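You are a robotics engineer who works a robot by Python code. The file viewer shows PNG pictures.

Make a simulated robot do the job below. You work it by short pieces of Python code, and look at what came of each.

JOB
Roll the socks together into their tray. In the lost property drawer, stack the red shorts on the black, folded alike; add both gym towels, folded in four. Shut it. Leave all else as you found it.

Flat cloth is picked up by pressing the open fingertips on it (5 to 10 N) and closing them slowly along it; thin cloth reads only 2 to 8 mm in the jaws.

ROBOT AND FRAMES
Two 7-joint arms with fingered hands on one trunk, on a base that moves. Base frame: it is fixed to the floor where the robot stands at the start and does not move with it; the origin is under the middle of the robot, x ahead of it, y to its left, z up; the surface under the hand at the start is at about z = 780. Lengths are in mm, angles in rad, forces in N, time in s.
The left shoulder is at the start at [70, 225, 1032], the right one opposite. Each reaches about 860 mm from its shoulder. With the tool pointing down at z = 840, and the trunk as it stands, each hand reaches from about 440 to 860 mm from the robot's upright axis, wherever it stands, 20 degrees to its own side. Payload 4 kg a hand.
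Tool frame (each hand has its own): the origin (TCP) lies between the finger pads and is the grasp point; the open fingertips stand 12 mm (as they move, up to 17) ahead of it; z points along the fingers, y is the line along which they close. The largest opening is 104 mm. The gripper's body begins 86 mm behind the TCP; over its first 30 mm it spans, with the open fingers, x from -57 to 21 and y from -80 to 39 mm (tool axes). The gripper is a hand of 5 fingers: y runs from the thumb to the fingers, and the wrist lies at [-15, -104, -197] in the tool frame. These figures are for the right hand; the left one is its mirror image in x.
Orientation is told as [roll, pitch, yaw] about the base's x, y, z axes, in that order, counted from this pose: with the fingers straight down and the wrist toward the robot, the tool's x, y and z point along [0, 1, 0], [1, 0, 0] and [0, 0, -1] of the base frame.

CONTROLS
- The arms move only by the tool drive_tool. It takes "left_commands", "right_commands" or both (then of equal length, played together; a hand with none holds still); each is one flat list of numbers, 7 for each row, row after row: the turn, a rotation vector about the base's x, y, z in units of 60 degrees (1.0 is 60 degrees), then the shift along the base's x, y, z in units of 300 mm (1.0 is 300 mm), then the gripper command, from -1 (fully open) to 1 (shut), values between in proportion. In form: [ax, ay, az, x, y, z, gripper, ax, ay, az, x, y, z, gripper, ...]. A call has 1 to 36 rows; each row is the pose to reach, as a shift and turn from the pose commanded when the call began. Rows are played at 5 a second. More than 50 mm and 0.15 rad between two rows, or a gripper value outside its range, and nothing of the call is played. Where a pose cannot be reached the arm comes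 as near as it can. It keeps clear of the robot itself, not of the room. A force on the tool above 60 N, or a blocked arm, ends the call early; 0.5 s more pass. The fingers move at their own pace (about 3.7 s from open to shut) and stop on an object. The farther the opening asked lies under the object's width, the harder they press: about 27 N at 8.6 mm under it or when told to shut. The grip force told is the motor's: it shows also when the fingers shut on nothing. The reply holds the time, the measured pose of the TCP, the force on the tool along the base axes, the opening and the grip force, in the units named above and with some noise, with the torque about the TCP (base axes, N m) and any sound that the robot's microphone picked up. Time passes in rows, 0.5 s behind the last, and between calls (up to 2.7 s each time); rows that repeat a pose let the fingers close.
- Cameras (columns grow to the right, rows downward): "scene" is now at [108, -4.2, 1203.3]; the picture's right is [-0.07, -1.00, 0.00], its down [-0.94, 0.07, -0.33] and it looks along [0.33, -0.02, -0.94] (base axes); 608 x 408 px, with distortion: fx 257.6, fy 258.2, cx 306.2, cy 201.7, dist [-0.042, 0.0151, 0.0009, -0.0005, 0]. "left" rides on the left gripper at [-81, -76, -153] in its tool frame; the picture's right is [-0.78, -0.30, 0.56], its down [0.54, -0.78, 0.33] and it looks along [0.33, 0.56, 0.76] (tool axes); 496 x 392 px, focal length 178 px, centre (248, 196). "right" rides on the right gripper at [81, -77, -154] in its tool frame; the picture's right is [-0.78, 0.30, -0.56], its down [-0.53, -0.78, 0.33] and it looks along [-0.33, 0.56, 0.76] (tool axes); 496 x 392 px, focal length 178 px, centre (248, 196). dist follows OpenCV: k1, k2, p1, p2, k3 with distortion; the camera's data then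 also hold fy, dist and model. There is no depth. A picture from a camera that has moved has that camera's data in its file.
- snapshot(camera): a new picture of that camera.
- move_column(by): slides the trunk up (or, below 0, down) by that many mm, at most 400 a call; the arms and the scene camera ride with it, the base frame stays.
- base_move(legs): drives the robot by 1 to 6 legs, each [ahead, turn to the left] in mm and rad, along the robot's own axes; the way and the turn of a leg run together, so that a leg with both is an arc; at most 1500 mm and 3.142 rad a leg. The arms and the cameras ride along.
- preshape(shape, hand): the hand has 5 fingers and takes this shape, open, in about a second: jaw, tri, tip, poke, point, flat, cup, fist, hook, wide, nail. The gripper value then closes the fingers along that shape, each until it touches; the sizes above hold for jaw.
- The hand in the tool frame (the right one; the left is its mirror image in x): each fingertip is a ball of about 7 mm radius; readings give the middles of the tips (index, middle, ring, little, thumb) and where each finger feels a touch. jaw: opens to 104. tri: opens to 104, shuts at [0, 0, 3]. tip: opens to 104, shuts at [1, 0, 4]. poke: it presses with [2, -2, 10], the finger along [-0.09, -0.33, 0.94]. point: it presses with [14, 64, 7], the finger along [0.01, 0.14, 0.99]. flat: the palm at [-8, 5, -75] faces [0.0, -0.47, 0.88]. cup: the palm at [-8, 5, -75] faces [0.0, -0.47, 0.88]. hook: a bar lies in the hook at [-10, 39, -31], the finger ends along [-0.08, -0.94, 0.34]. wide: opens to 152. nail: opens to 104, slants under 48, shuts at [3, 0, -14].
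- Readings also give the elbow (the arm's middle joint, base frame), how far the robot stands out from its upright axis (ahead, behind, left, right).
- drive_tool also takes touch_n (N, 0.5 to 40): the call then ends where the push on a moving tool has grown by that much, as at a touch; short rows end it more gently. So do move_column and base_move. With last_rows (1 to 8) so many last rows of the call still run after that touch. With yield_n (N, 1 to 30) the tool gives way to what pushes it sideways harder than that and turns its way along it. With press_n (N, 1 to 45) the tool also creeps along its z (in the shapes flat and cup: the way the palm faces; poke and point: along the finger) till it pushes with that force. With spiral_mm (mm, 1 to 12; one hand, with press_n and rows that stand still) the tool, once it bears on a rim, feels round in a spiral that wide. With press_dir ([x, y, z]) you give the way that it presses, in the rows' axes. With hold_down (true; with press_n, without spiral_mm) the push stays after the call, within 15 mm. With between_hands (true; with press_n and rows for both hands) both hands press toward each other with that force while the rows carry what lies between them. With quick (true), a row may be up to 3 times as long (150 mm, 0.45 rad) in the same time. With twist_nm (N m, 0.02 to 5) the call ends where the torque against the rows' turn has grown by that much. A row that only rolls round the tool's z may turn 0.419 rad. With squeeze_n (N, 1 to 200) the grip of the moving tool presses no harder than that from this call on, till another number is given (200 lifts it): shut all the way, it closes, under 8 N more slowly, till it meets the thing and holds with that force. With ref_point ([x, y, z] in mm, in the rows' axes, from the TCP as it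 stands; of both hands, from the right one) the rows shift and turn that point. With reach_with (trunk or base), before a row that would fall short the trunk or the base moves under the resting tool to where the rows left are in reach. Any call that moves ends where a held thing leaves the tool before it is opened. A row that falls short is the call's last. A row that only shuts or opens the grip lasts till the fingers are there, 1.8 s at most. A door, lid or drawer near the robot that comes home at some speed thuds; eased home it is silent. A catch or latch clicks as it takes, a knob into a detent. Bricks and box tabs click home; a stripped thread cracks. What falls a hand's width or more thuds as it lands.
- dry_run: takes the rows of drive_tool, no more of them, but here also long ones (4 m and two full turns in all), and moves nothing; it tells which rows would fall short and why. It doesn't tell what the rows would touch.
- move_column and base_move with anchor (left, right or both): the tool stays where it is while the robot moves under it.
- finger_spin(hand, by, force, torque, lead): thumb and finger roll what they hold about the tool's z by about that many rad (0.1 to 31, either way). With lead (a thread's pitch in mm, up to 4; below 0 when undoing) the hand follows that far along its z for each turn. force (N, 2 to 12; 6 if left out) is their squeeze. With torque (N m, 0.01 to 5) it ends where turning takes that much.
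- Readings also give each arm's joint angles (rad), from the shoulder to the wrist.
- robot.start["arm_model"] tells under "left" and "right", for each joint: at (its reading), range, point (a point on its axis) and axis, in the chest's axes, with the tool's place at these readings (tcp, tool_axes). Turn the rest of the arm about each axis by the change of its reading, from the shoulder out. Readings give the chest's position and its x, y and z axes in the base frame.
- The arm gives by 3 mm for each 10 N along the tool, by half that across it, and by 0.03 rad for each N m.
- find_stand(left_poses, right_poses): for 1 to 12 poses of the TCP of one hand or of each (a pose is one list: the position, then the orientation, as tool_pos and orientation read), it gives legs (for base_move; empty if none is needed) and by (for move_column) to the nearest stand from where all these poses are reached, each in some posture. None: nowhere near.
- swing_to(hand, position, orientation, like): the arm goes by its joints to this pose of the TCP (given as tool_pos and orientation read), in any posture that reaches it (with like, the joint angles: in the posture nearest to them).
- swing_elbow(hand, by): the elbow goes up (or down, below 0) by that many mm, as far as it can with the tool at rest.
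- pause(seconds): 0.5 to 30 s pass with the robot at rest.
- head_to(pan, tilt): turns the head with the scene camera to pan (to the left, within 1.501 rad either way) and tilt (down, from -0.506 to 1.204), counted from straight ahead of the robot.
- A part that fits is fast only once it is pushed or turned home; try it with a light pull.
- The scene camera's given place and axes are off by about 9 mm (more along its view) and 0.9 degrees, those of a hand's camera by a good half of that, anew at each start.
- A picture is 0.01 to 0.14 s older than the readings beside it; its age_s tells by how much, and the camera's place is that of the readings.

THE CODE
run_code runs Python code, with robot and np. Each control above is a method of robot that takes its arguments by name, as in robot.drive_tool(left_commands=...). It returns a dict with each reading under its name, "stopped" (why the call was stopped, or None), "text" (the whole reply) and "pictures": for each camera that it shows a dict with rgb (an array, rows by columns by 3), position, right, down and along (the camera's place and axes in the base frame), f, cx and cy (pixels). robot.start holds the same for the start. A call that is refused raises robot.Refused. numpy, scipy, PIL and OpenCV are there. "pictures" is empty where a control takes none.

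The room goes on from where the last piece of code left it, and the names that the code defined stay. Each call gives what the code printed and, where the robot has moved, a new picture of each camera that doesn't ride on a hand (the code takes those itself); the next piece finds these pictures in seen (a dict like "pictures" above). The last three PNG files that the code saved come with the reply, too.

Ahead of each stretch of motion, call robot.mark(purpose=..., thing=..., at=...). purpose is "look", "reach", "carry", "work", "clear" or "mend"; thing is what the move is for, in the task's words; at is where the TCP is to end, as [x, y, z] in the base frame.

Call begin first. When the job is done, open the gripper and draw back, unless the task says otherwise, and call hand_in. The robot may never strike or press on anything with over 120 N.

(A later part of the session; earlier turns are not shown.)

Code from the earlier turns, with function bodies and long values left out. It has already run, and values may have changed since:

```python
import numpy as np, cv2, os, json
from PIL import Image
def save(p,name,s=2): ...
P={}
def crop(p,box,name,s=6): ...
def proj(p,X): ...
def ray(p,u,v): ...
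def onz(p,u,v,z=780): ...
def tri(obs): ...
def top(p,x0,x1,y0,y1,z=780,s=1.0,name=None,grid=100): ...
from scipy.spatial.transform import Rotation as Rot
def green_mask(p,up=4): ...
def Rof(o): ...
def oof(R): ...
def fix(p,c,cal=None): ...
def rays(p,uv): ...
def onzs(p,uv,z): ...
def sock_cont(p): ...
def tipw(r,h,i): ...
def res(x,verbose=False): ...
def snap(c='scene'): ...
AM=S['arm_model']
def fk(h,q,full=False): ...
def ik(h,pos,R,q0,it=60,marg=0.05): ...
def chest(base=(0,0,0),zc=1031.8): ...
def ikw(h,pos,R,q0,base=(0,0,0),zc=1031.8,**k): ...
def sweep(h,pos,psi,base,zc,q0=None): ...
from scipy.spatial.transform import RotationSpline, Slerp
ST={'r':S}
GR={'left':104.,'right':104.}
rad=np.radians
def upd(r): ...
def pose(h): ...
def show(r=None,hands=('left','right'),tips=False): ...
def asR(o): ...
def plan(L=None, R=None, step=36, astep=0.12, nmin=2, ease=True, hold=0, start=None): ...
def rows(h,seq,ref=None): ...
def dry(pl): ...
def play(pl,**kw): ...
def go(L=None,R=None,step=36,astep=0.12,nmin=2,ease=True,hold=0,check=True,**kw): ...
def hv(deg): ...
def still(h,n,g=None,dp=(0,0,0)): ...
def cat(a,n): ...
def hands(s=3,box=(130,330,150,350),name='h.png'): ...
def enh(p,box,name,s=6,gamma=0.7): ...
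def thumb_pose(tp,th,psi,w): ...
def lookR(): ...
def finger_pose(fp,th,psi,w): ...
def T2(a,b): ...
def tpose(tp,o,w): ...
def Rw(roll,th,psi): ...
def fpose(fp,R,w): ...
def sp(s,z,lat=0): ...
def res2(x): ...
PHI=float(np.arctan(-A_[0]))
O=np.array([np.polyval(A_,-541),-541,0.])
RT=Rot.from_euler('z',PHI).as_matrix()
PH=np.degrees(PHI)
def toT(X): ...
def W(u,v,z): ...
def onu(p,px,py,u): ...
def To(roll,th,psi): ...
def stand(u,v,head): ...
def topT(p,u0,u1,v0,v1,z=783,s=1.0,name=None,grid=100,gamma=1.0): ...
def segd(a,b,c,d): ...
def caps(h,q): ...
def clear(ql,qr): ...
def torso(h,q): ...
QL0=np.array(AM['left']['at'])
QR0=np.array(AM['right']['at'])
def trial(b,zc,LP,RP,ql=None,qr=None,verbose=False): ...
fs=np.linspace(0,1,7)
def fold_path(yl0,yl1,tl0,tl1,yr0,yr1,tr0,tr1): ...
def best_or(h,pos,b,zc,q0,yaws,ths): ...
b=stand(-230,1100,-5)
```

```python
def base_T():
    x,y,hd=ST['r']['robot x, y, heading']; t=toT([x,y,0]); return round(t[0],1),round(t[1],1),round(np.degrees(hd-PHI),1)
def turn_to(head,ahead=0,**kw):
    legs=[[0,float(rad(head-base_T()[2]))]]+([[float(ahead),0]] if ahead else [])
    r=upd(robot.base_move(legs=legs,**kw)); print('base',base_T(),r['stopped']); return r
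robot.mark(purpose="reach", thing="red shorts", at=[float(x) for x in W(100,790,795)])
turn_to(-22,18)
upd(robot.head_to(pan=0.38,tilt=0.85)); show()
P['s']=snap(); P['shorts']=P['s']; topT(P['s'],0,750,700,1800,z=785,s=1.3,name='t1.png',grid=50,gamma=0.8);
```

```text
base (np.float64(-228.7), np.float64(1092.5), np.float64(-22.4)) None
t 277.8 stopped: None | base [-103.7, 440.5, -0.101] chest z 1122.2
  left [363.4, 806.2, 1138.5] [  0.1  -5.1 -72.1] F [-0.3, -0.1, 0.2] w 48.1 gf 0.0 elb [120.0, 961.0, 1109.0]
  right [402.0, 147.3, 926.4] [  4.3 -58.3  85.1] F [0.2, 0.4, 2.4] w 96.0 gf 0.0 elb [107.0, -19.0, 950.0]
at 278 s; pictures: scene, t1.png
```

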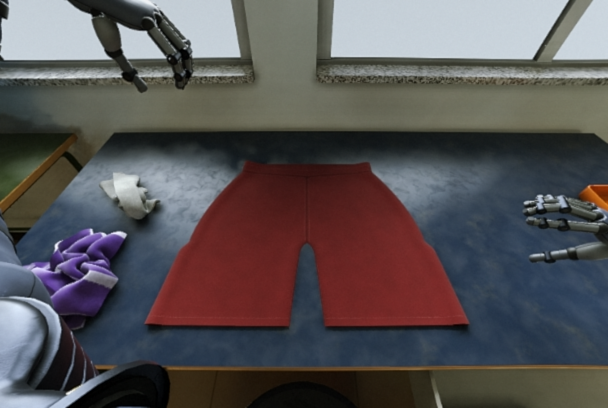

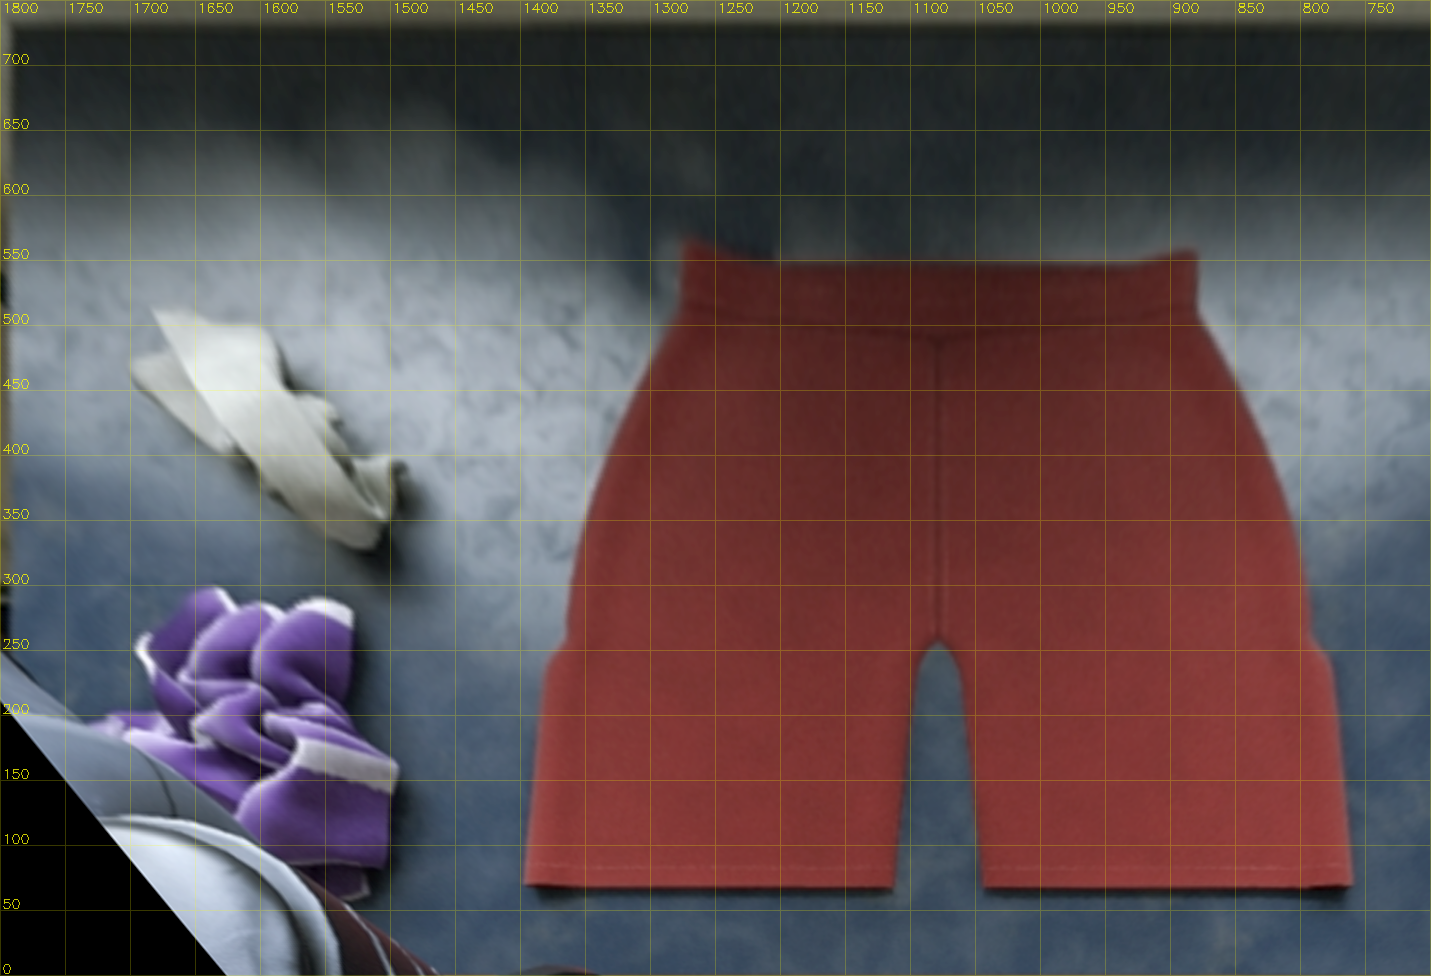

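```python
def hT(deg): return hv(deg+PH)
upd(robot.move_column(by=-50))
cl=W(524,886,0)-hT(-58)*24; cr=W(98,785,0)
pl=plan(L=[(W(330,1200,1020),To(0,-3,-75),42),(cl+[0,0,860]-hT(-58)*30,To(0,0,-60),38),(cl+[0,0,812],To(0,2,-58),36)],
        R=[(W(150,715,880),To(0,-35,75),70),(cr+[0,0,850],To(0,-8,88),40),(cr+[0,0,812],To(0,-3,90),34)],step=36,hold=1); print(dry(pl))
if dry(pl)[0]:
    r=play(pl); show(tips=True); hands(3,(150,330,150,350))
```

```text
(True, 19, ['every row is in reach'])
t 286.0 stopped: None | base [-103.7, 440.5, -0.101] chest z 1072.3
  left [658.7, 473.2, 812.1] [  0.1   2.1 -41.3] F [0.1, 0.4, 0.6] w 38.0 gf 0.1 elb [310.0, 669.0, 995.0]
    tips [[-6.2, 25.1, 2.7], [11.1, 26.1, 3.2], [27.2, 25.9, 0.1], [43.3, 28.0, -11.6], [-0.8, -26.3, 2.3]] q [1.297, 0.18, -0.96, 0.646, 1.133, -1.08, -0.305]
  right [296.4, 239.6, 811.1] [ 1.000e-01 -3.200e+00  1.068e+02] F [-0.3, -0.4, 1.4] w 33.9 gf 0.0 elb [100.0, -47.0, 937.0]
    tips [[5.4, 24.0, 4.0], [-10.8, 24.4, 4.0], [-28.1, 25.3, 0.0], [-42.3, 26.9, -12.8], [0.0, -24.3, 2.6]] q [0.873, 0.862, -0.871, 1.862, 1.822, -1.504, -1.108]
  * left joints allow a turn about the tool's z of [0.175, -1.396]
  * right joints allow a turn about the tool's z of [3.316, -2.443]
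at 286 s; pictures: scene, h.png
```

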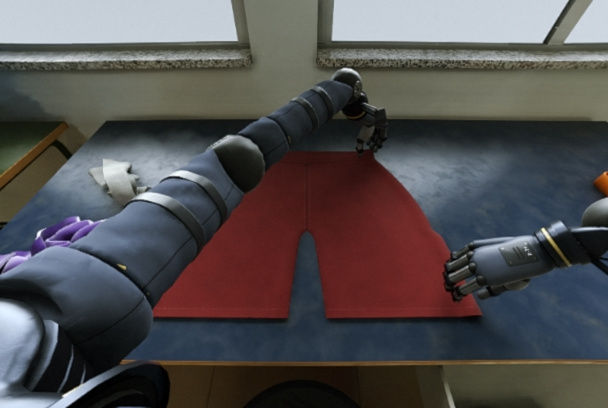

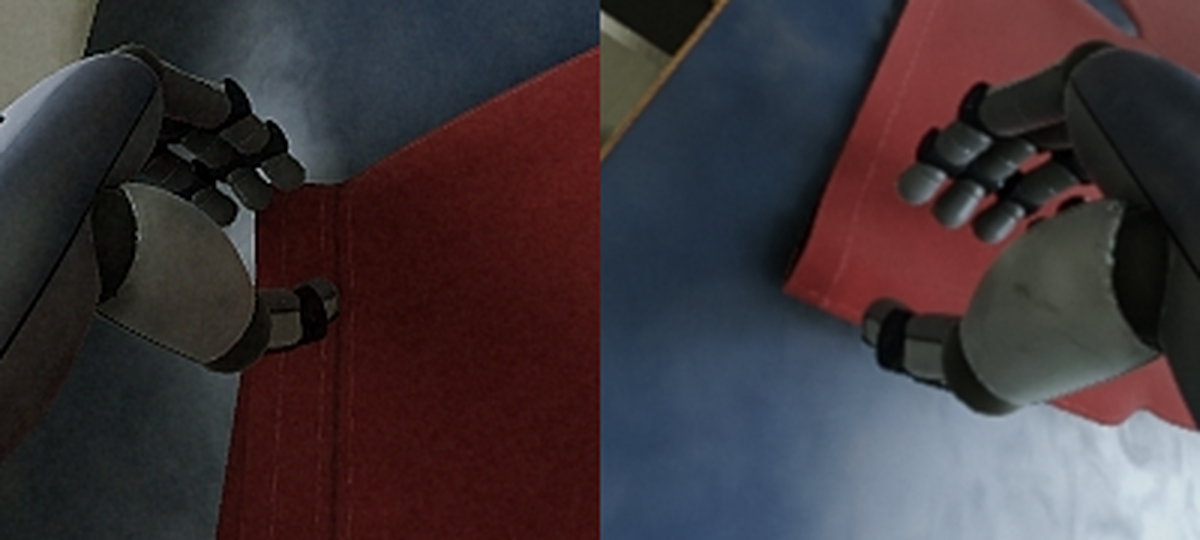

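```python
def land(hs=('left','right'),z=785,half=70,s=4,name='h.png',gamma=0.6):
    ims=[]
    for h in hs:
        p=snap(h); P[h[0]]=p; c=toT(pose(h)[0]); u0,u1,v0,v1=c[0]-half,c[0]+half,c[1]-half,c[1]+half
        im=topT(p,u0,u1,v0,v1,z=z,s=s,grid=20,gamma=gamma)
        for i in range(5):
            t=toT(tipw(ST['r'],h,i)); cv2.circle(im,(int((v1-t[1])*s),int((u1-t[0])*s)),int(7*s),(0,255,255) if i<4 else (0,255,0),1)
        ims.append(im[:int(2*half*s)-2,:int(2*half*s)-2])
    Image.fromarray(np.hstack(ims)).save(name)
land()
```

```text
at 286 s; pictures: h.png
```

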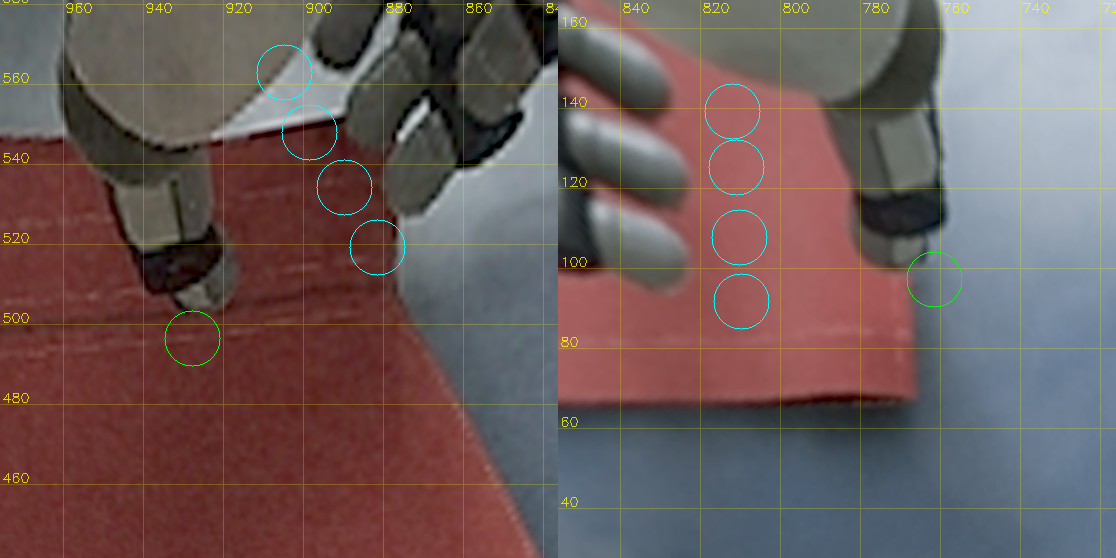

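```python
pl_,_=pose('left'); pr_,_=pose('right')
r=go(L=[([pl_[0],pl_[1],791.5],None,None)],R=[([*(pr_+hT(90)*3)[:2],791],None,None)],step=8,hold=1); show()
r=play({'left':cat(still('left',9,0,-hT(-58)*16),3),'right':cat(still('right',9,0,hT(90)*15),3)},press_n=6,squeeze_n=14); show(tips=True); hands(3,(150,330,150,350))
```

```text
t 287.7 stopped: None | base [-103.6, 440.5, -0.101] chest z 1072.4
  left [659.3, 472.9, 794.0] [  0.2   1.7 -41.3] F [2.0, -1.2, 4.9] w 31.3 gf 1.9 elb [308.0, 665.0, 987.0]
  right [296.0, 241.5, 793.4] [-1.000e-01 -2.900e+00  1.067e+02] F [-0.2, -1.4, 7.0] w 33.9 gf 0.1 elb [97.0, -45.0, 930.0]
  * right_touch [None, None, None, None, [3.2, -27.7, 12.2]]
  * left joints allow a turn about the tool's z of [0.175, -1.396]
  * right joints allow a turn about the tool's z of [3.316, -2.443]
t 290.3 stopped: stopped in row 11 (right hand): the held thing left the tool; the commanded pose is now the measured one | base [-103.7, 440.5, -0.101] chest z 1072.3
  left [648.2, 482.1, 795.1] [  0.2   1.5 -41.4] F [1.7, -1.3, 3.0] w 0.0 gf 5.3 elb [303.0, 689.0, 975.0]
    tips [[-7.8, 3.9, 5.2], [10.4, 1.9, 4.2], [27.4, 0.5, 0.1], [42.8, 2.4, -11.6], [0.1, -5.2, 4.2]] q [1.232, 0.239, -0.956, 0.764, 1.11, -1.068, -0.265]
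  right [291.6, 257.6, 792.9] [-1.000e-01 -3.200e+00  1.067e+02] F [-1.0, -0.5, 6.8] w 0.0 gf 0.1 elb [102.0, -40.0, 926.0]
    tips [[6.6, 6.6, 3.3], [-10.9, 5.9, 3.5], [-27.9, 1.9, 0.2], [-43.0, 2.9, -11.8], [0.1, -4.3, 2.1]] q [0.84, 0.833, -0.895, 1.88, 1.772, -1.463, -1.093]
  * left_mean force [1.44, -2.46, 6.7]
  * right_mean force [-1.17, -1.85, 4.83]
  * left joints allow a turn about the tool's z of [0.349, -1.571]
  * right joints allow a turn about the tool's z of [2.269, -2.443]
  * stopped in row 11 (right hand) the held thing left the tool; the commanded pose is now the measured one
at 291 s; pictures: scene, h.png
```

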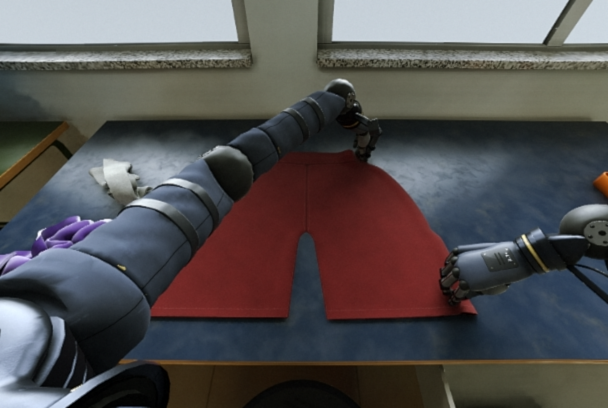

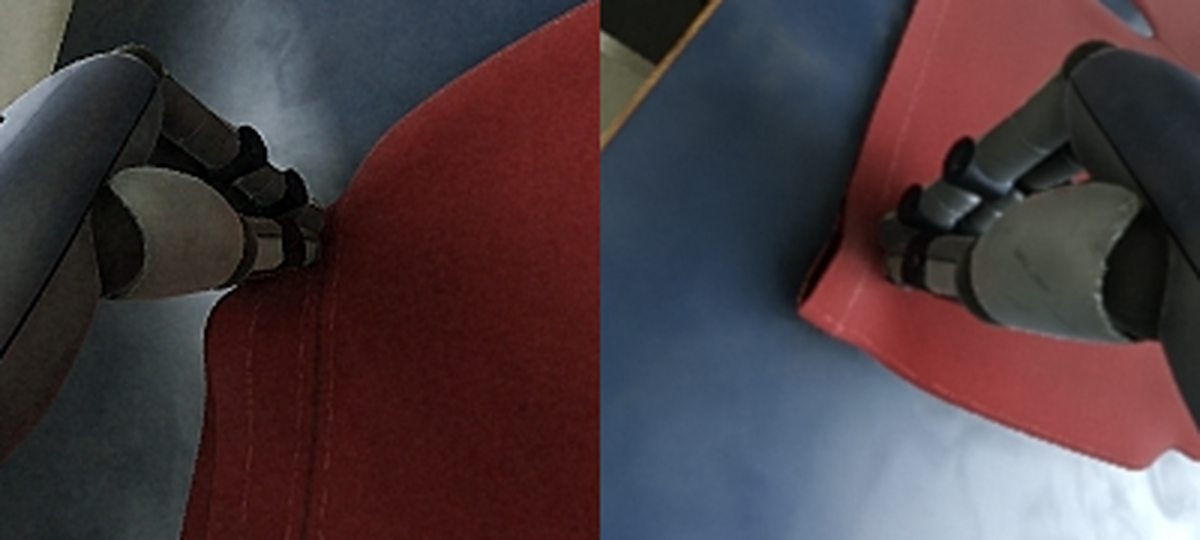

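```python
robot.mark(purpose="mend", thing="red shorts' corners", at=[float(x) for x in W(104,818,793)])
pl_,_=pose('left'); pr_,_=pose('right')
r=go(L=[(pl_+[0,0,16],None,10),(pl_+[0,0,22]-hT(-58)*14,To(0,-1,-58),70)],R=[(pr_+[0,0,16],None,10),(W(104,818,814),To(0,-1,90),70)],hold=2); show(tips=True); land(half=80,s=3.6)
```

```text
t 293.5 stopped: None | base [-103.7, 440.5, -0.101] chest z 1072.3
  left [637.6, 491.8, 815.1] [  0.   -0.7 -41.3] F [1.5, -2.3, 1.3] w 69.3 gf 0.1 elb [296.0, 720.0, 969.0]
    tips [[-5.5, 42.2, 4.0], [11.3, 40.9, 4.2], [27.8, 41.9, -0.2], [41.9, 44.4, -13.1], [-0.6, -43.4, 3.4]] q [1.201, 0.33, -0.934, 0.946, 1.1, -1.098, -0.192]
  right [294.2, 271.5, 811.3] [ 1.000e-01 -1.000e+00  1.067e+02] F [-0.7, -1.0, 1.3] w 72.2 gf 0.0 elb [118.0, -31.0, 930.0]
    tips [[5.6, 40.6, 4.4], [-11.3, 42.1, 4.2], [-27.7, 43.0, 0.0], [-42.1, 43.8, -13.5], [0.4, -43.4, 3.0]] q [0.897, 0.791, -0.906, 1.908, 1.745, -1.494, -0.998]
  * left_mean force [1.4, -2.15, 1.25]
  * right_mean force [-0.83, -0.99, 1.27]
  * left joints allow a turn about the tool's z of [0.524, -1.745]
  * right joints allow a turn about the tool's z of [3.316, -2.443]
at 294 s; pictures: scene, h.png
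```

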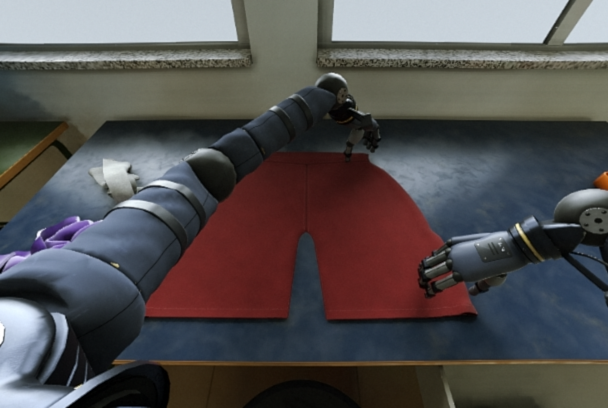

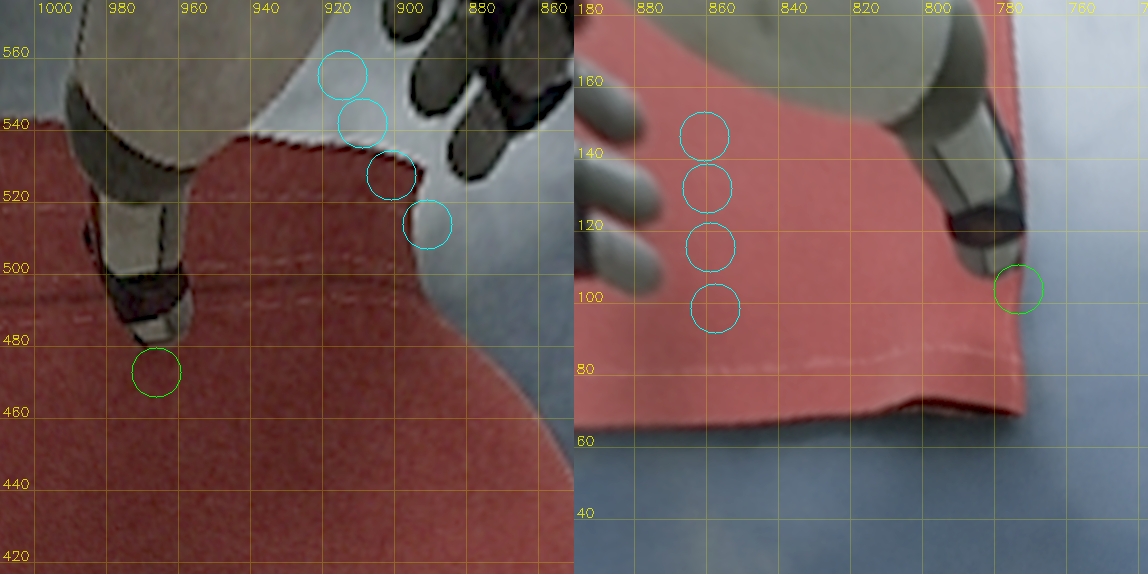

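```python
pl_,_=pose('left'); pr_,_=pose('right'); dL=RT@np.array([-11,13,0.]); dR=RT@np.array([0,9,0.])
r=go(L=[(pl_+dL+[0,0,-6],None,None),([*(pl_+dL)[:2],792.5],To(0,-1.5,-58),None)],R=[(pr_+dR+[0,0,-4],None,None),([*(pr_+dR)[:2],792.5],To(0,-1.5,90),None)],step=10,hold=1); show()
def closing(h,n,dp,R1,g1=0,extra=3):
    p,R=pose(h); g0=GR[h]; sl=Slerp([0,1],Rot.from_matrix([R,R1]))
    s=[(p+np.array(dp)*f,sl(f).as_matrix(),g0+(g1-g0)*f) for f in np.linspace(1/n,1,n)]
    return s+[s[-1]]*extra
r=play({'left':closing('left',15,-hT(-58)*28,To(0,-5,-58)),'right':closing('right',15,hT(90)*28,To(0,-5,90))},press_n=8,squeeze_n=14); show(tips=True); hands(3,(150,330,150,350))
```

```text
t 295.2 stopped: None | base [-103.7, 440.5, -0.101] chest z 1072.4
  left [623.4, 500.9, 794.0] [  0.   -1.5 -41.4] F [1.0, -1.5, 3.9] w 69.6 gf 0.0 elb [285.0, 739.0, 950.0]
  right [291.5, 280.1, 793.8] [  0.   -1.4 106.7] F [-0.9, -1.9, 4.7] w 65.5 gf 5.0 elb [116.1, -27.0, 921.0]
  * left joints allow a turn about the tool's z of [0.698, -1.92]
  * right joints allow a turn about the tool's z of [2.269, -2.443]
t 299.3 stopped: None | base [-103.7, 440.5, -0.101] chest z 1072.3
  left [603.2, 518.1, 791.9] [ -0.1  -5.6 -41.4] F [2.0, -4.0, 8.7] w 14.2 gf 14.5 elb [263.0, 777.0, 931.0]
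    tips [[-5.9, 13.0, 2.8], [10.8, 13.7, 3.0], [27.8, 11.1, 1.1], [43.1, 13.6, -12.1], [-1.9, -3.7, -0.6]] q [1.033, 0.503, -0.894, 1.241, 1.077, -1.016, -0.117]
  right [283.0, 306.5, 792.2] [ -0.2  -5.1 106.2] F [0.6, -3.0, 9.0] w 13.9 gf 13.9 elb [117.0, -19.0, 910.0]
    tips [[6.1, 13.6, 2.7], [-11.5, 13.7, 4.5], [-28.0, 9.6, 0.1], [-41.8, 12.6, -11.8], [1.8, -7.0, 1.4]] q [0.831, 0.744, -0.92, 1.923, 1.714, -1.41, -0.983]
  * left_mean force [2.4, -3.74, 9.35]
  * right_mean force [0.57, -3.06, 8.65]
  * left joints allow a turn about the tool's z of [0.873, -2.269]
  * right joints allow a turn about the tool's z of [2.269, -2.618]
at 299 s; pictures: scene, h.png
```

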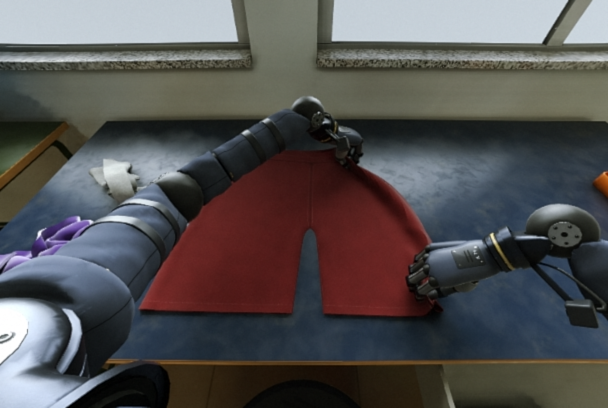

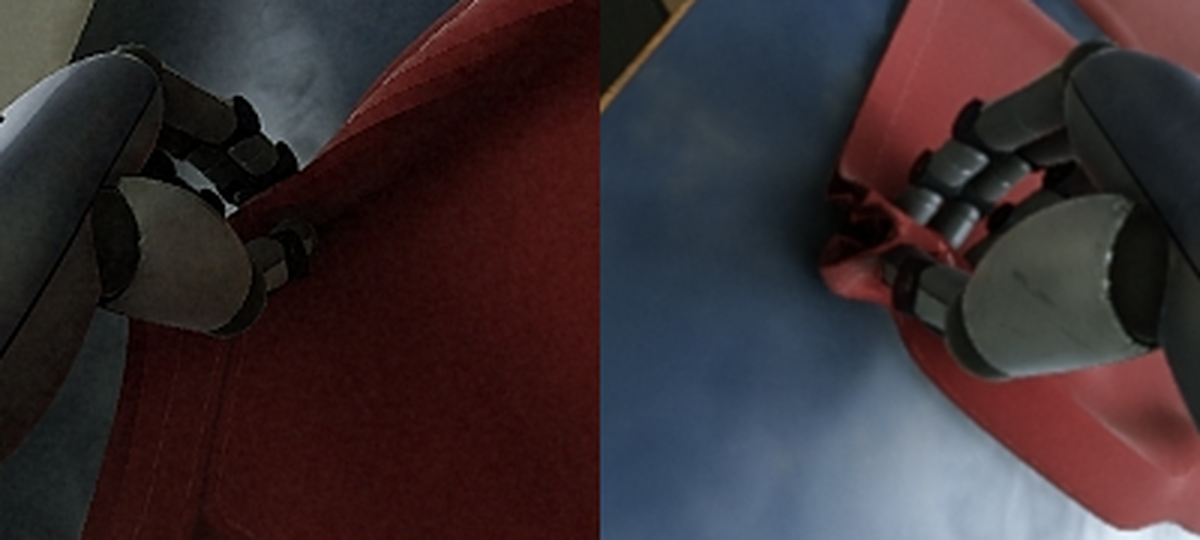

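```python
P['s']=snap(); topT(P['s'],0,650,700,1500,z=785,s=1.4,name='t1.png',grid=50,gamma=0.8)
print(toT(pose('left')[0]).round(),toT(pose('right')[0]).round())
ql=np.array(ST['r']['left_joint angles']); qr=np.array(ST['r']['right_joint angles'])
for hd in (-10,0,10):
  for zc in (1072,1150):
    LP=[(W(468,1080,870),To(0,-10,-60)),(W(470,1150,845),To(0,-20,-60)),(W(470,1200,805),To(0,-25,-60))]
    RP=[(W(104,1080,930),To(0,0,90)),(W(108,1220,890),To(0,5,85)),(W(110,1320,810),To(0,10,80))]
    print(hd,zc,trial(stand(-229,1092,hd),zc,LP,RP,ql,qr))
```

```text
[471. 965. 792.] [104. 854. 792.]
-10 1072 (3, 20, 76, 903)
-10 1150 (0, 36, 78, 955)
0 1072 (0, 14, 84, 905)
0 1150 (0, 18, 85, 961)
10 1072 (0, -7, 78, 929)
10 1150 (0, 1, 80, 958)
at 299 s; pictures: t1.png
```

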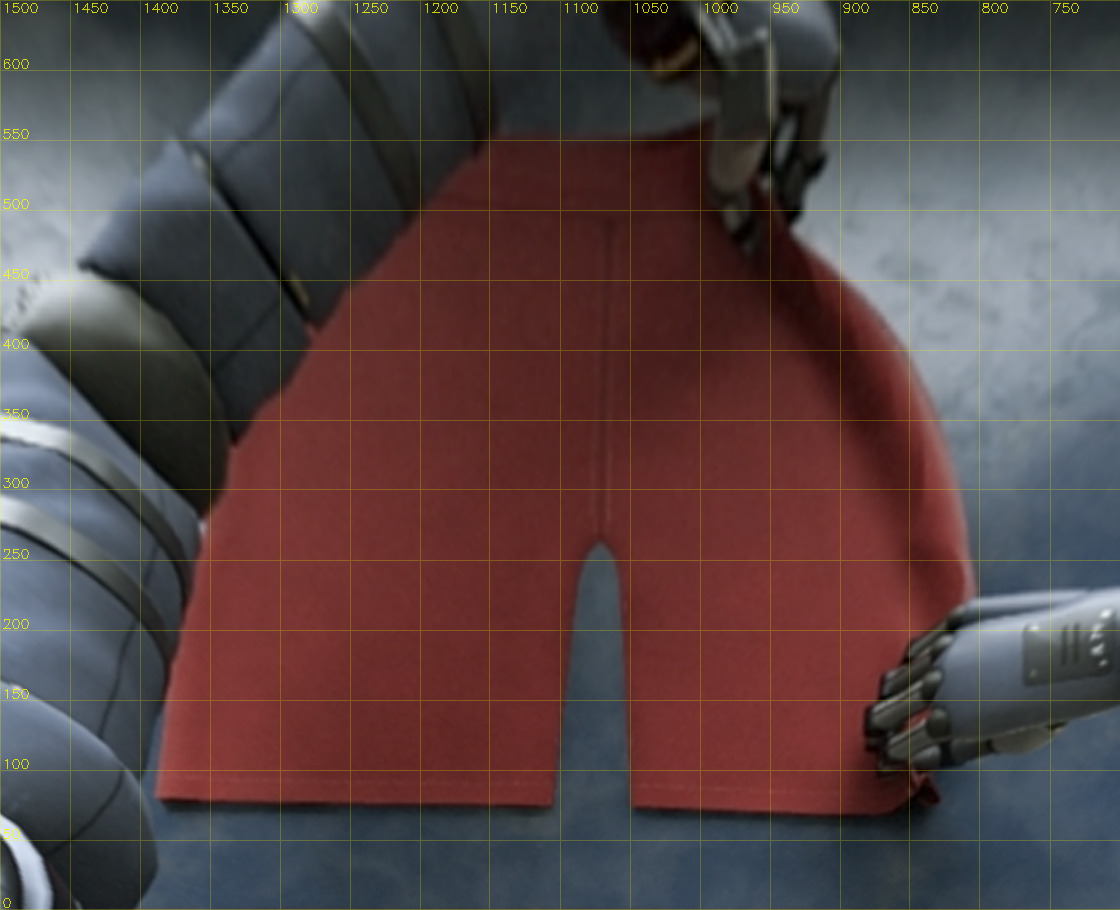

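```python
robot.mark(purpose="work", thing="fold the red shorts leg on leg", at=[float(x) for x in W(117,1290,800)])
pl=plan(L=[(W(471,985,830),To(0,-5,-59),None),(W(472,1025,862),To(0,-8,-60),None),(W(472,1066,874),To(0,-12,-60),None)],
        R=[(W(104,895,880),To(0,-5,90),None),(W(107,985,955),To(0,-2,89),None),(W(110,1080,978),To(0,2,88),None)],step=26,hold=1); print(dry(pl))
r=play(pl); show(); P['s']=snap(); save(P['s'],'s.png',2); hands(1.5,(0,392,0,496))
```

```text
(True, 15, ['every row is in reach'])
t 302.9 stopped: None | base [-103.7, 440.5, -0.101] chest z 1072.3
  left [574.9, 617.3, 867.6] [ -0.2 -11.5 -43.1] F [1.0, -2.5, 1.3] w 13.9 gf 14.0 elb [218.0, 862.0, 949.0]
  right [225.0, 525.8, 975.1] [  0.    2.  104.9] F [-0.8, -1.6, -0.8] w 7.8 gf 14.0 elb [267.0, 167.0, 1019.0]
  * left joints allow a turn about the tool's z of [1.571, -3.316]
  * right joints allow a turn about the tool's z of [2.618, -1.92]
at 304 s; pictures: scene, s.png, h.png
```

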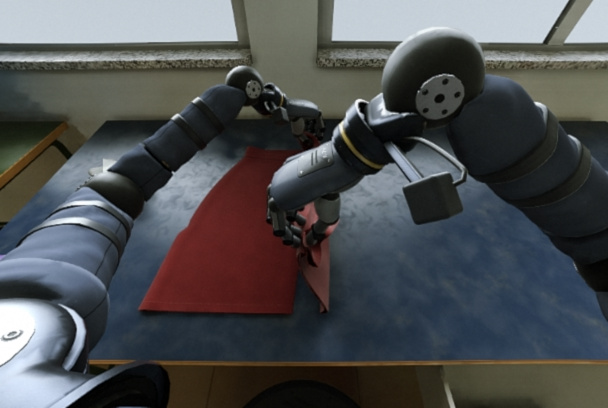

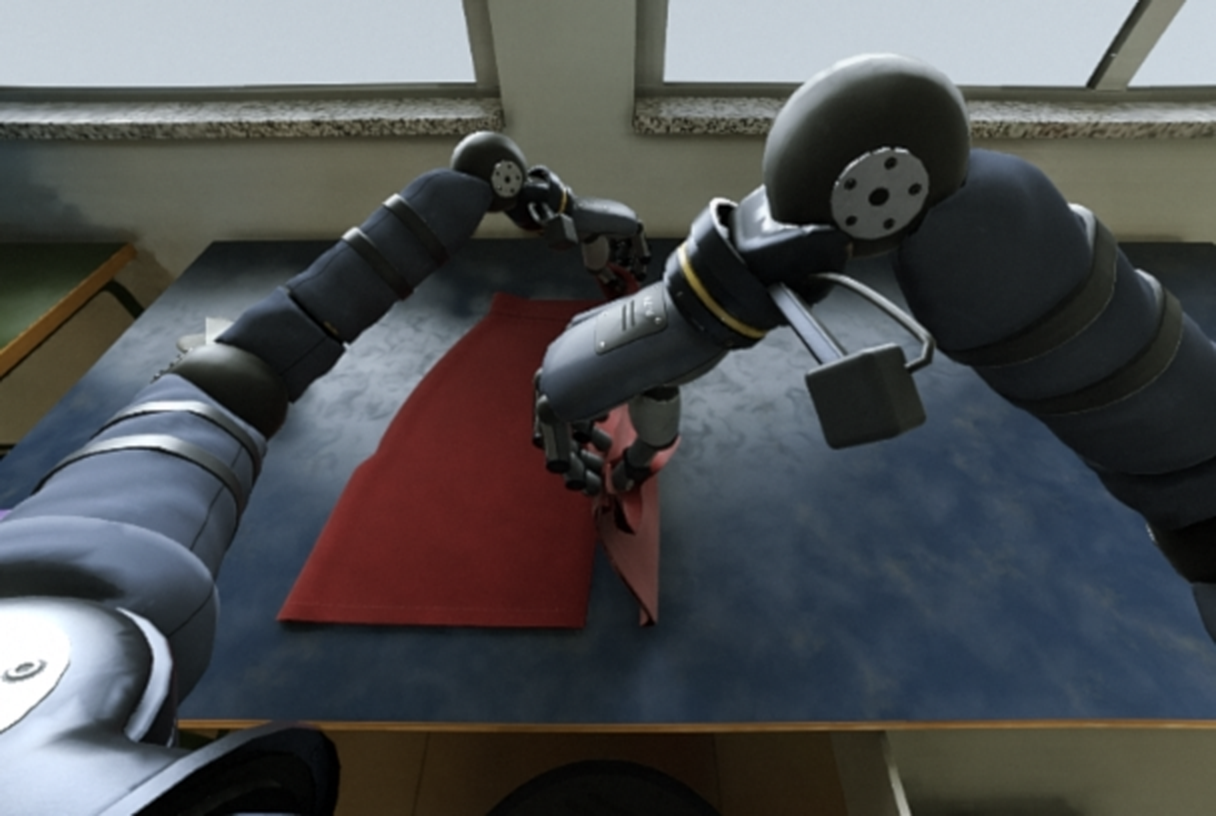

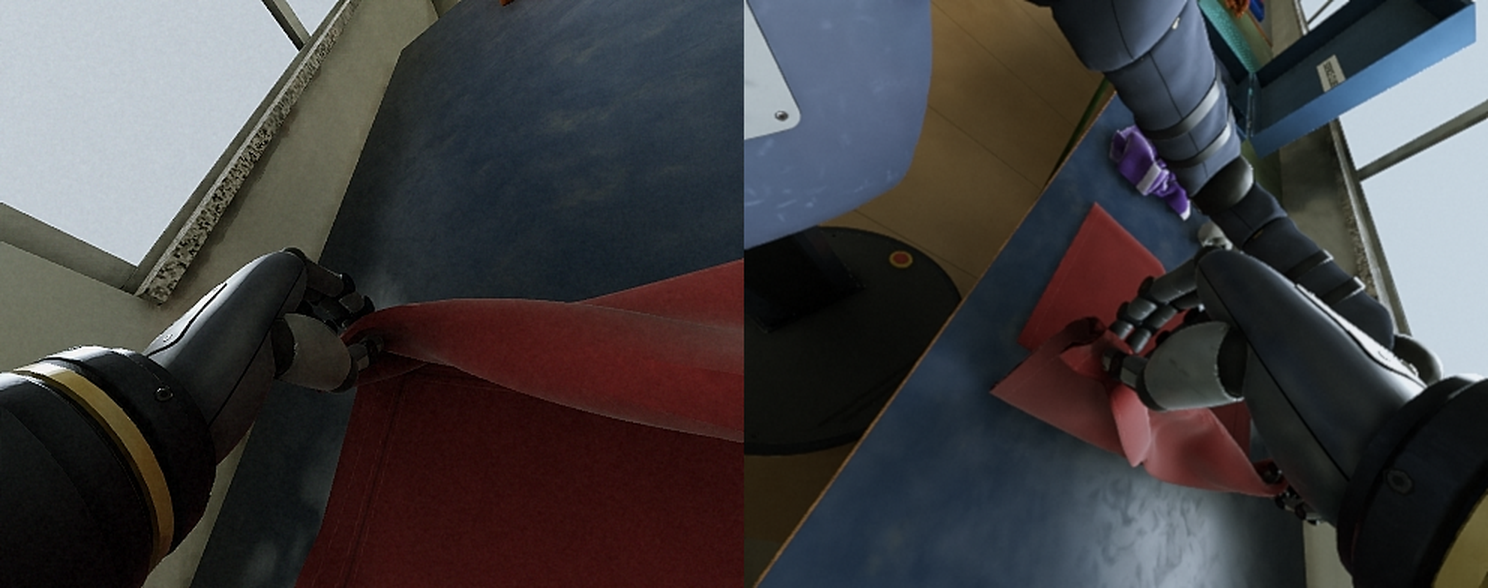

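```python
r=upd(robot.move_column(by=60,anchor='both'))
turn_to(-6,anchor='both'); upd(robot.head_to(pan=0.28,tilt=0.9)); show()
pl=plan(L=[(W(472,1105,866),To(0,-18,-60),None),(W(472,1145,838),To(0,-26,-62),None),(W(473,1166,808),To(0,-30,-62),None)],
        R=[(W(112,1170,960),To(0,8,86),None),(W(115,1252,892),To(0,16,82),None),(W(117,1292,814),To(0,20,78),None)],step=24,hold=1); print(dry(pl))
```

```text
base (np.float64(-229.4), np.float64(1088.9), np.float64(-5.7)) None
t 310.2 stopped: None | base [-103.4, 436.8, 0.19] chest z 1130.6
  left [574.9, 618.4, 867.3] [  0.  -11.8 -42.9] F [-0.7, -0.5, 1.2] w 13.9 gf 14.4 elb [187.0, 815.0, 990.0]
  right [224.8, 527.1, 974.8] [  0.2   2.1 105.3] F [-0.5, -0.7, 0.7] w 7.8 gf 13.8 elb [317.0, 164.0, 1038.0]
(True, 15, ['every row is in reach'])
at 310 s; pictures: scene
```

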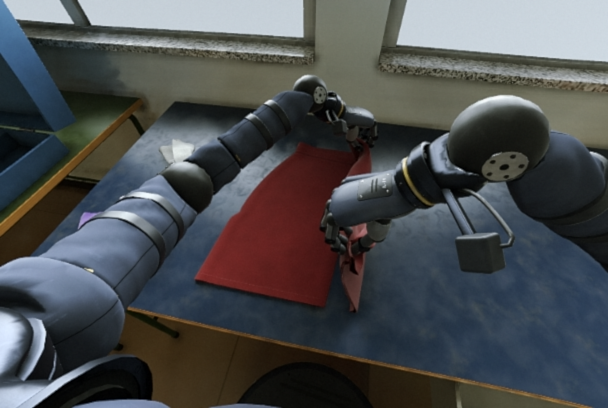

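```python
r=play(pl)
show(r)
import inspect
p=snap('scene'); save(p['rgb'] if False else p,'s.png') if True else None
```

```text
t 313.6 stopped: None | base [-103.3, 436.8, 0.19] chest z 1131.1
  left [547.7, 711.9, 807.9] [ -0.1 -30.1 -45.2] F [0.9, -2.3, 0.6] w 13.9 gf 14.0 elb [115.0, 849.0, 926.0]
  right [170.6, 730.2, 814.2] [-0.2 20.1 94.7] F [-0.9, -0.8, 2.0] w 7.8 gf 13.8 elb [276.0, 403.0, 1038.0]
  * left joints allow a turn about the tool's z of [0.524, -0.349]
  * right joints allow a turn about the tool's z of [0.349, -0.524]
at 314 s; pictures: scene, s.png
```

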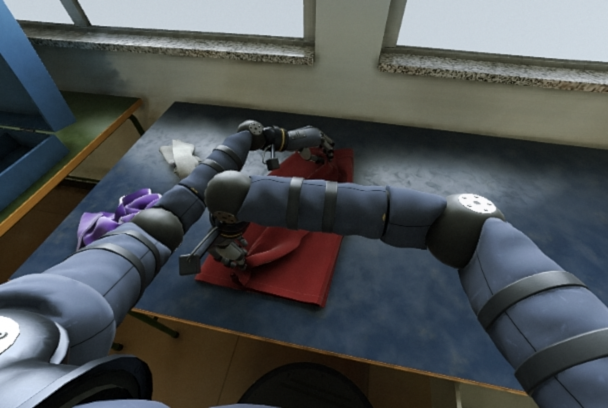

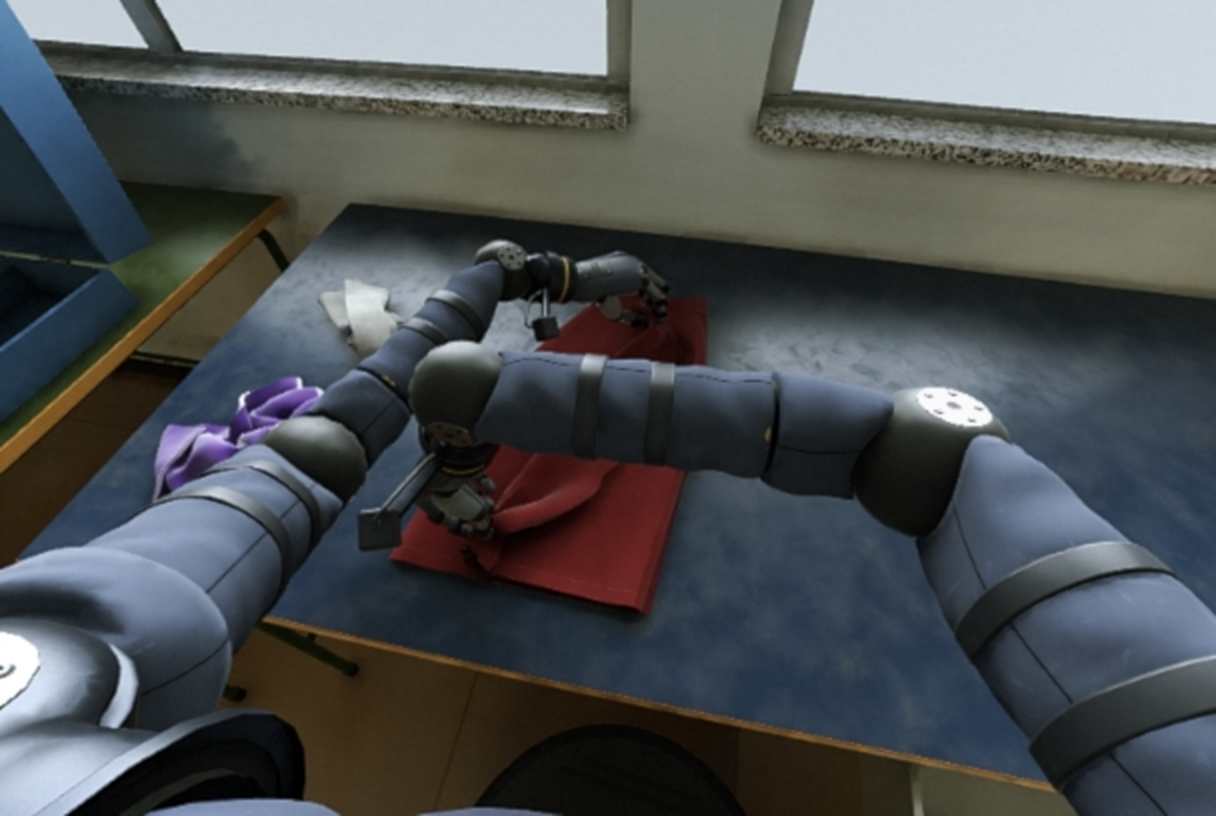

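```python
p=snap('scene')
topT(p,0,650,950,1500,z=790,s=1.6,name='t.png',gamma=0.7)
pL=snap('left'); pR=snap('right')
from PIL import Image
im=np.concatenate([pL['rgb'],pR['rgb']],1)
im=(255*(im/255.)**0.65).astype(np.uint8)
Image.fromarray(im).resize((im.shape[1]*2,im.shape[0]*2),Image.LANCZOS).save('h.png')
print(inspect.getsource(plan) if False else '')
show(ST['r'],tips=True)
```

```text
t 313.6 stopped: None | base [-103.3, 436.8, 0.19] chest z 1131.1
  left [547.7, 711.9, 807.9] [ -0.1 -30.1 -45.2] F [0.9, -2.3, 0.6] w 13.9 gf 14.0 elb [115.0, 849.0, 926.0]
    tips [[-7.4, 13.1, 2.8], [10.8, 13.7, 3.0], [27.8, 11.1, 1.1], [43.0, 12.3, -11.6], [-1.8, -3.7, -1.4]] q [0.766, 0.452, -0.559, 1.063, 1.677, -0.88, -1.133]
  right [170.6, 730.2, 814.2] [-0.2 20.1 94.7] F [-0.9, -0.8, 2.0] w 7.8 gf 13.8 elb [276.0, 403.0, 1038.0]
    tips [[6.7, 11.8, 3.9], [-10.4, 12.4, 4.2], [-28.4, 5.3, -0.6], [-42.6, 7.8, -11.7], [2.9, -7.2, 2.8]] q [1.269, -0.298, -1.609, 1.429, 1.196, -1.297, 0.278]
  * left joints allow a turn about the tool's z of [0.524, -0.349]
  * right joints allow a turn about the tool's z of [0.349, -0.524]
at 314 s; pictures: t.png, h.png
```

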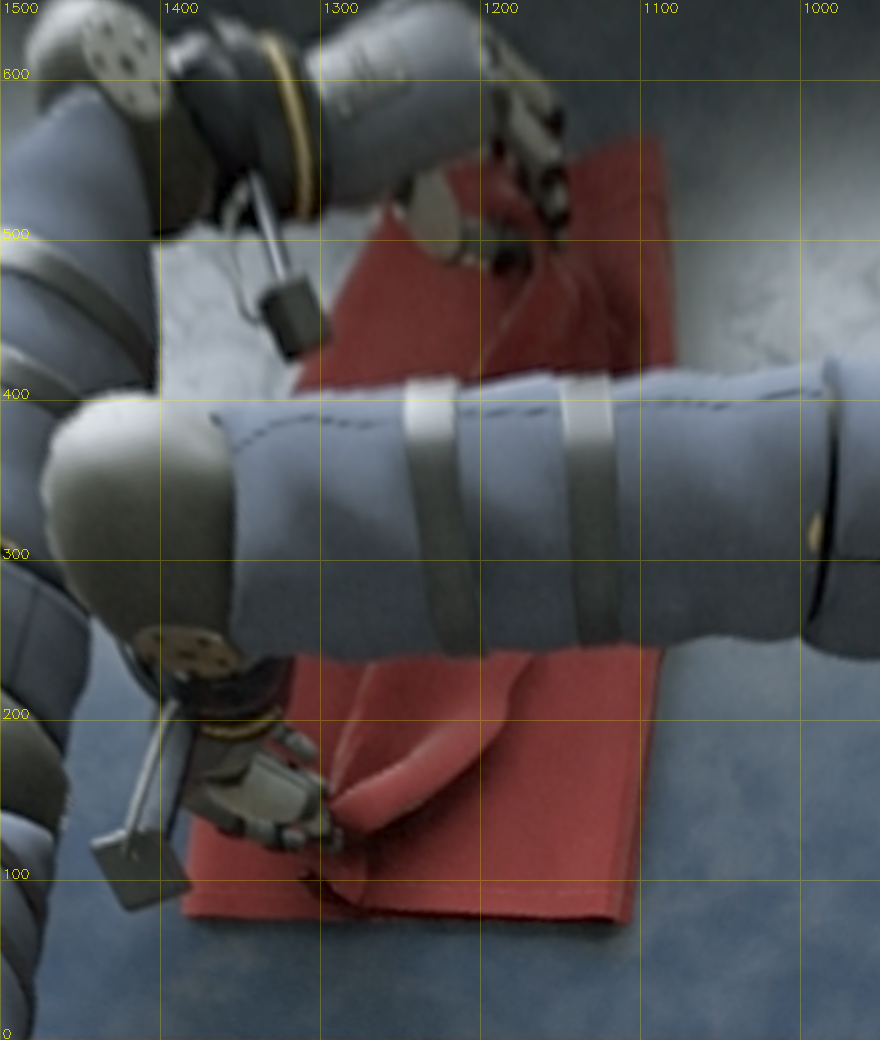

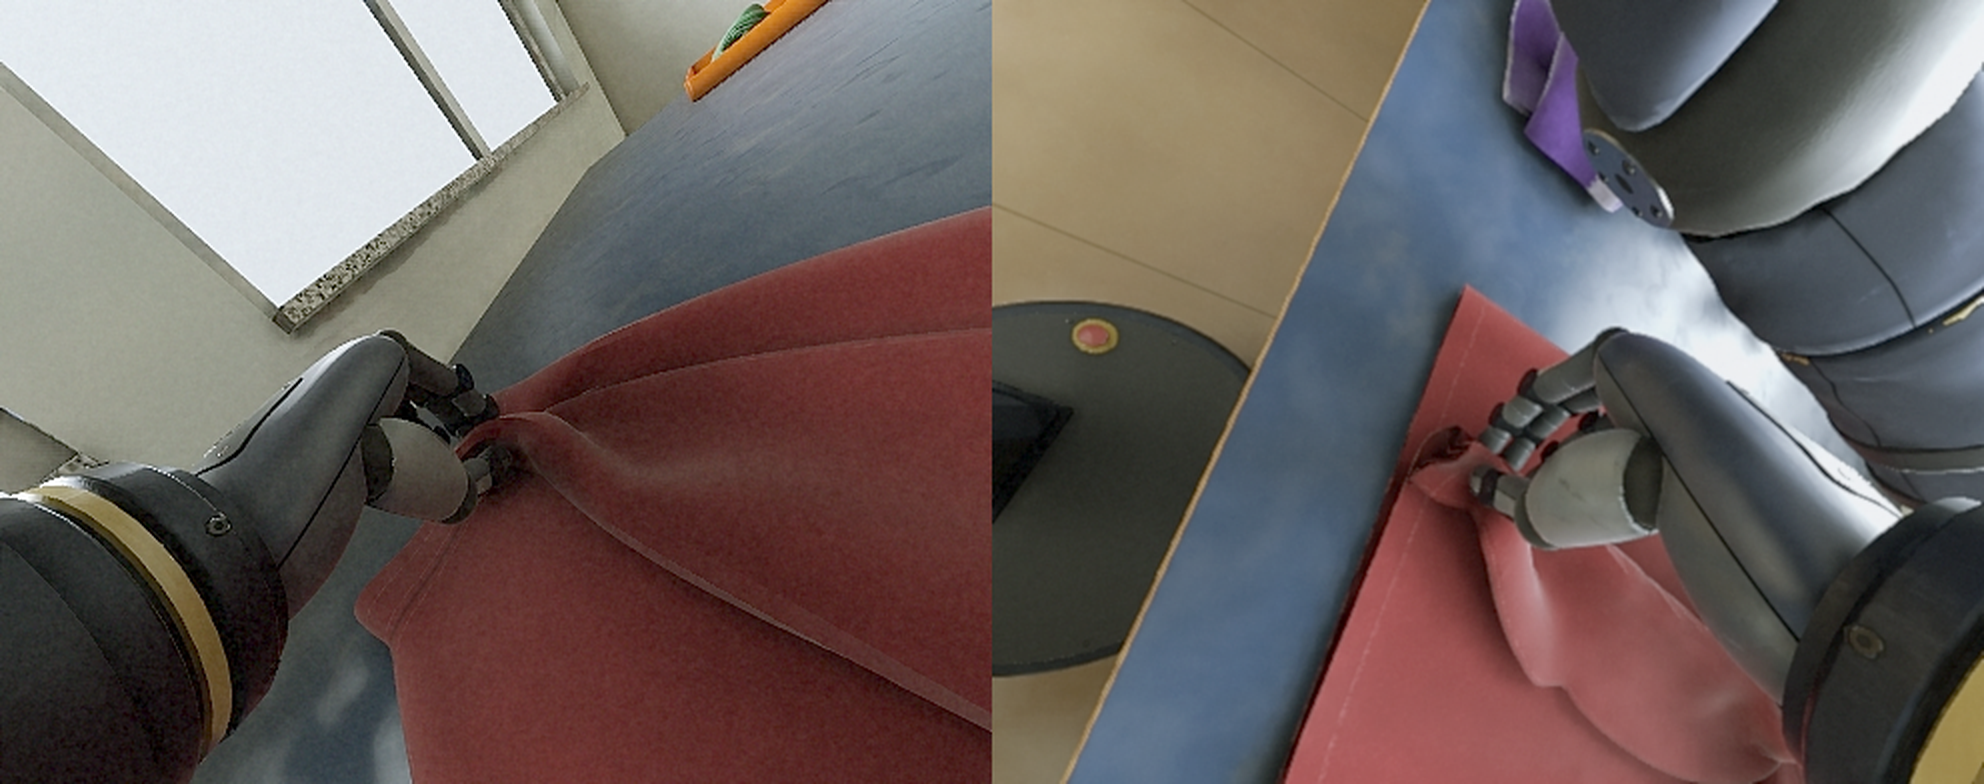

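```python
robot.mark(purpose="clear",thing="red shorts",at=list(W(150,960,930)))
pl=plan(L=[(W(473,1166,812),To(0,-30,-62),44),(W(468,1176,865),To(0,-25,-55),60),(W(440,1300,930),To(0,-15,-30),70),(W(400,1400,950),To(0,-10,-15),70)],
        R=[(W(117,1292,818),To(0,20,78),40),(W(117,1285,875),To(0,15,74),60),(W(120,1130,930),To(0,5,60),70),(W(150,960,930),To(0,0,45),70)],step=40,astep=0.13)
print({k:len(v) for k,v in pl.items()}); print(dry(pl))
```

```text
{'left': 19, 'right': 19}
(True, 19, ['every row is in reach'])
at 314 s; pictures: scene
```

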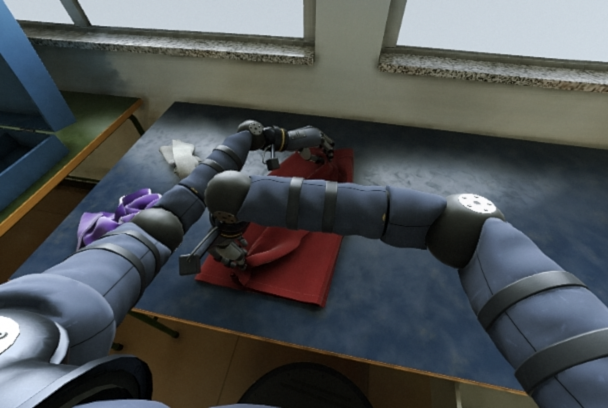

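```python
r=play({'left':still('left',5,44,(0,0,4)),'right':still('right',5,40,(0,0,4))})
show(r)
pl=plan(L=[(W(468,1176,865),To(0,-25,-55),60),(W(440,1300,930),To(0,-15,-30),70),(W(400,1400,950),To(0,-10,-15),70)],
        R=[(W(117,1285,875),To(0,15,74),60),(W(120,1130,930),To(0,5,60),70),(W(150,960,930),To(0,0,45),70)],step=40,astep=0.13)
r=play(pl); show(r)
p=snap('scene')
topT(p,0,650,950,1500,z=790,s=1.6,name='t.png',gamma=0.7)
enh(p,(170,130,380,330),'s.png',5,0.65)
```

```text
t 316.1 stopped: None | base [-103.4, 436.8, 0.19] chest z 1131.1
  left [547.7, 711.5, 811.9] [ -0.1 -30.  -45.2] F [0.7, 0.0, -0.2] w 42.9 gf 0.1 elb [115.0, 850.0, 927.0]
  right [170.6, 730.1, 817.5] [-0.2 20.1 94.7] F [-0.5, 0.1, 0.8] w 37.4 gf 0.2 elb [276.0, 403.0, 1040.0]
  * left joints allow a turn about the tool's z of [0.524, -0.349]
  * right joints allow a turn about the tool's z of [0.349, -0.524]
t 319.1 stopped: None | base [-103.4, 436.8, 0.19] chest z 1130.7
  left [410.5, 914.6, 950.5] [ 0.1 -9.9  1.5] F [1.3, -1.5, 1.1] w 69.3 gf 0.1 elb [-17.0, 985.0, 1033.0]
  right [296.7, 421.7, 930.9] [ 0.3 -0.3 61.5] F [0.3, 0.4, 0.8] w 70.5 gf 0.1 elb [251.0, 13.0, 1096.0]
  * left joints allow a turn about the tool's z of [2.967, -2.793]
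  * right joints allow a turn about the tool's z of [2.094, -3.665]
at 319 s; pictures: scene, t.png, s.png
```

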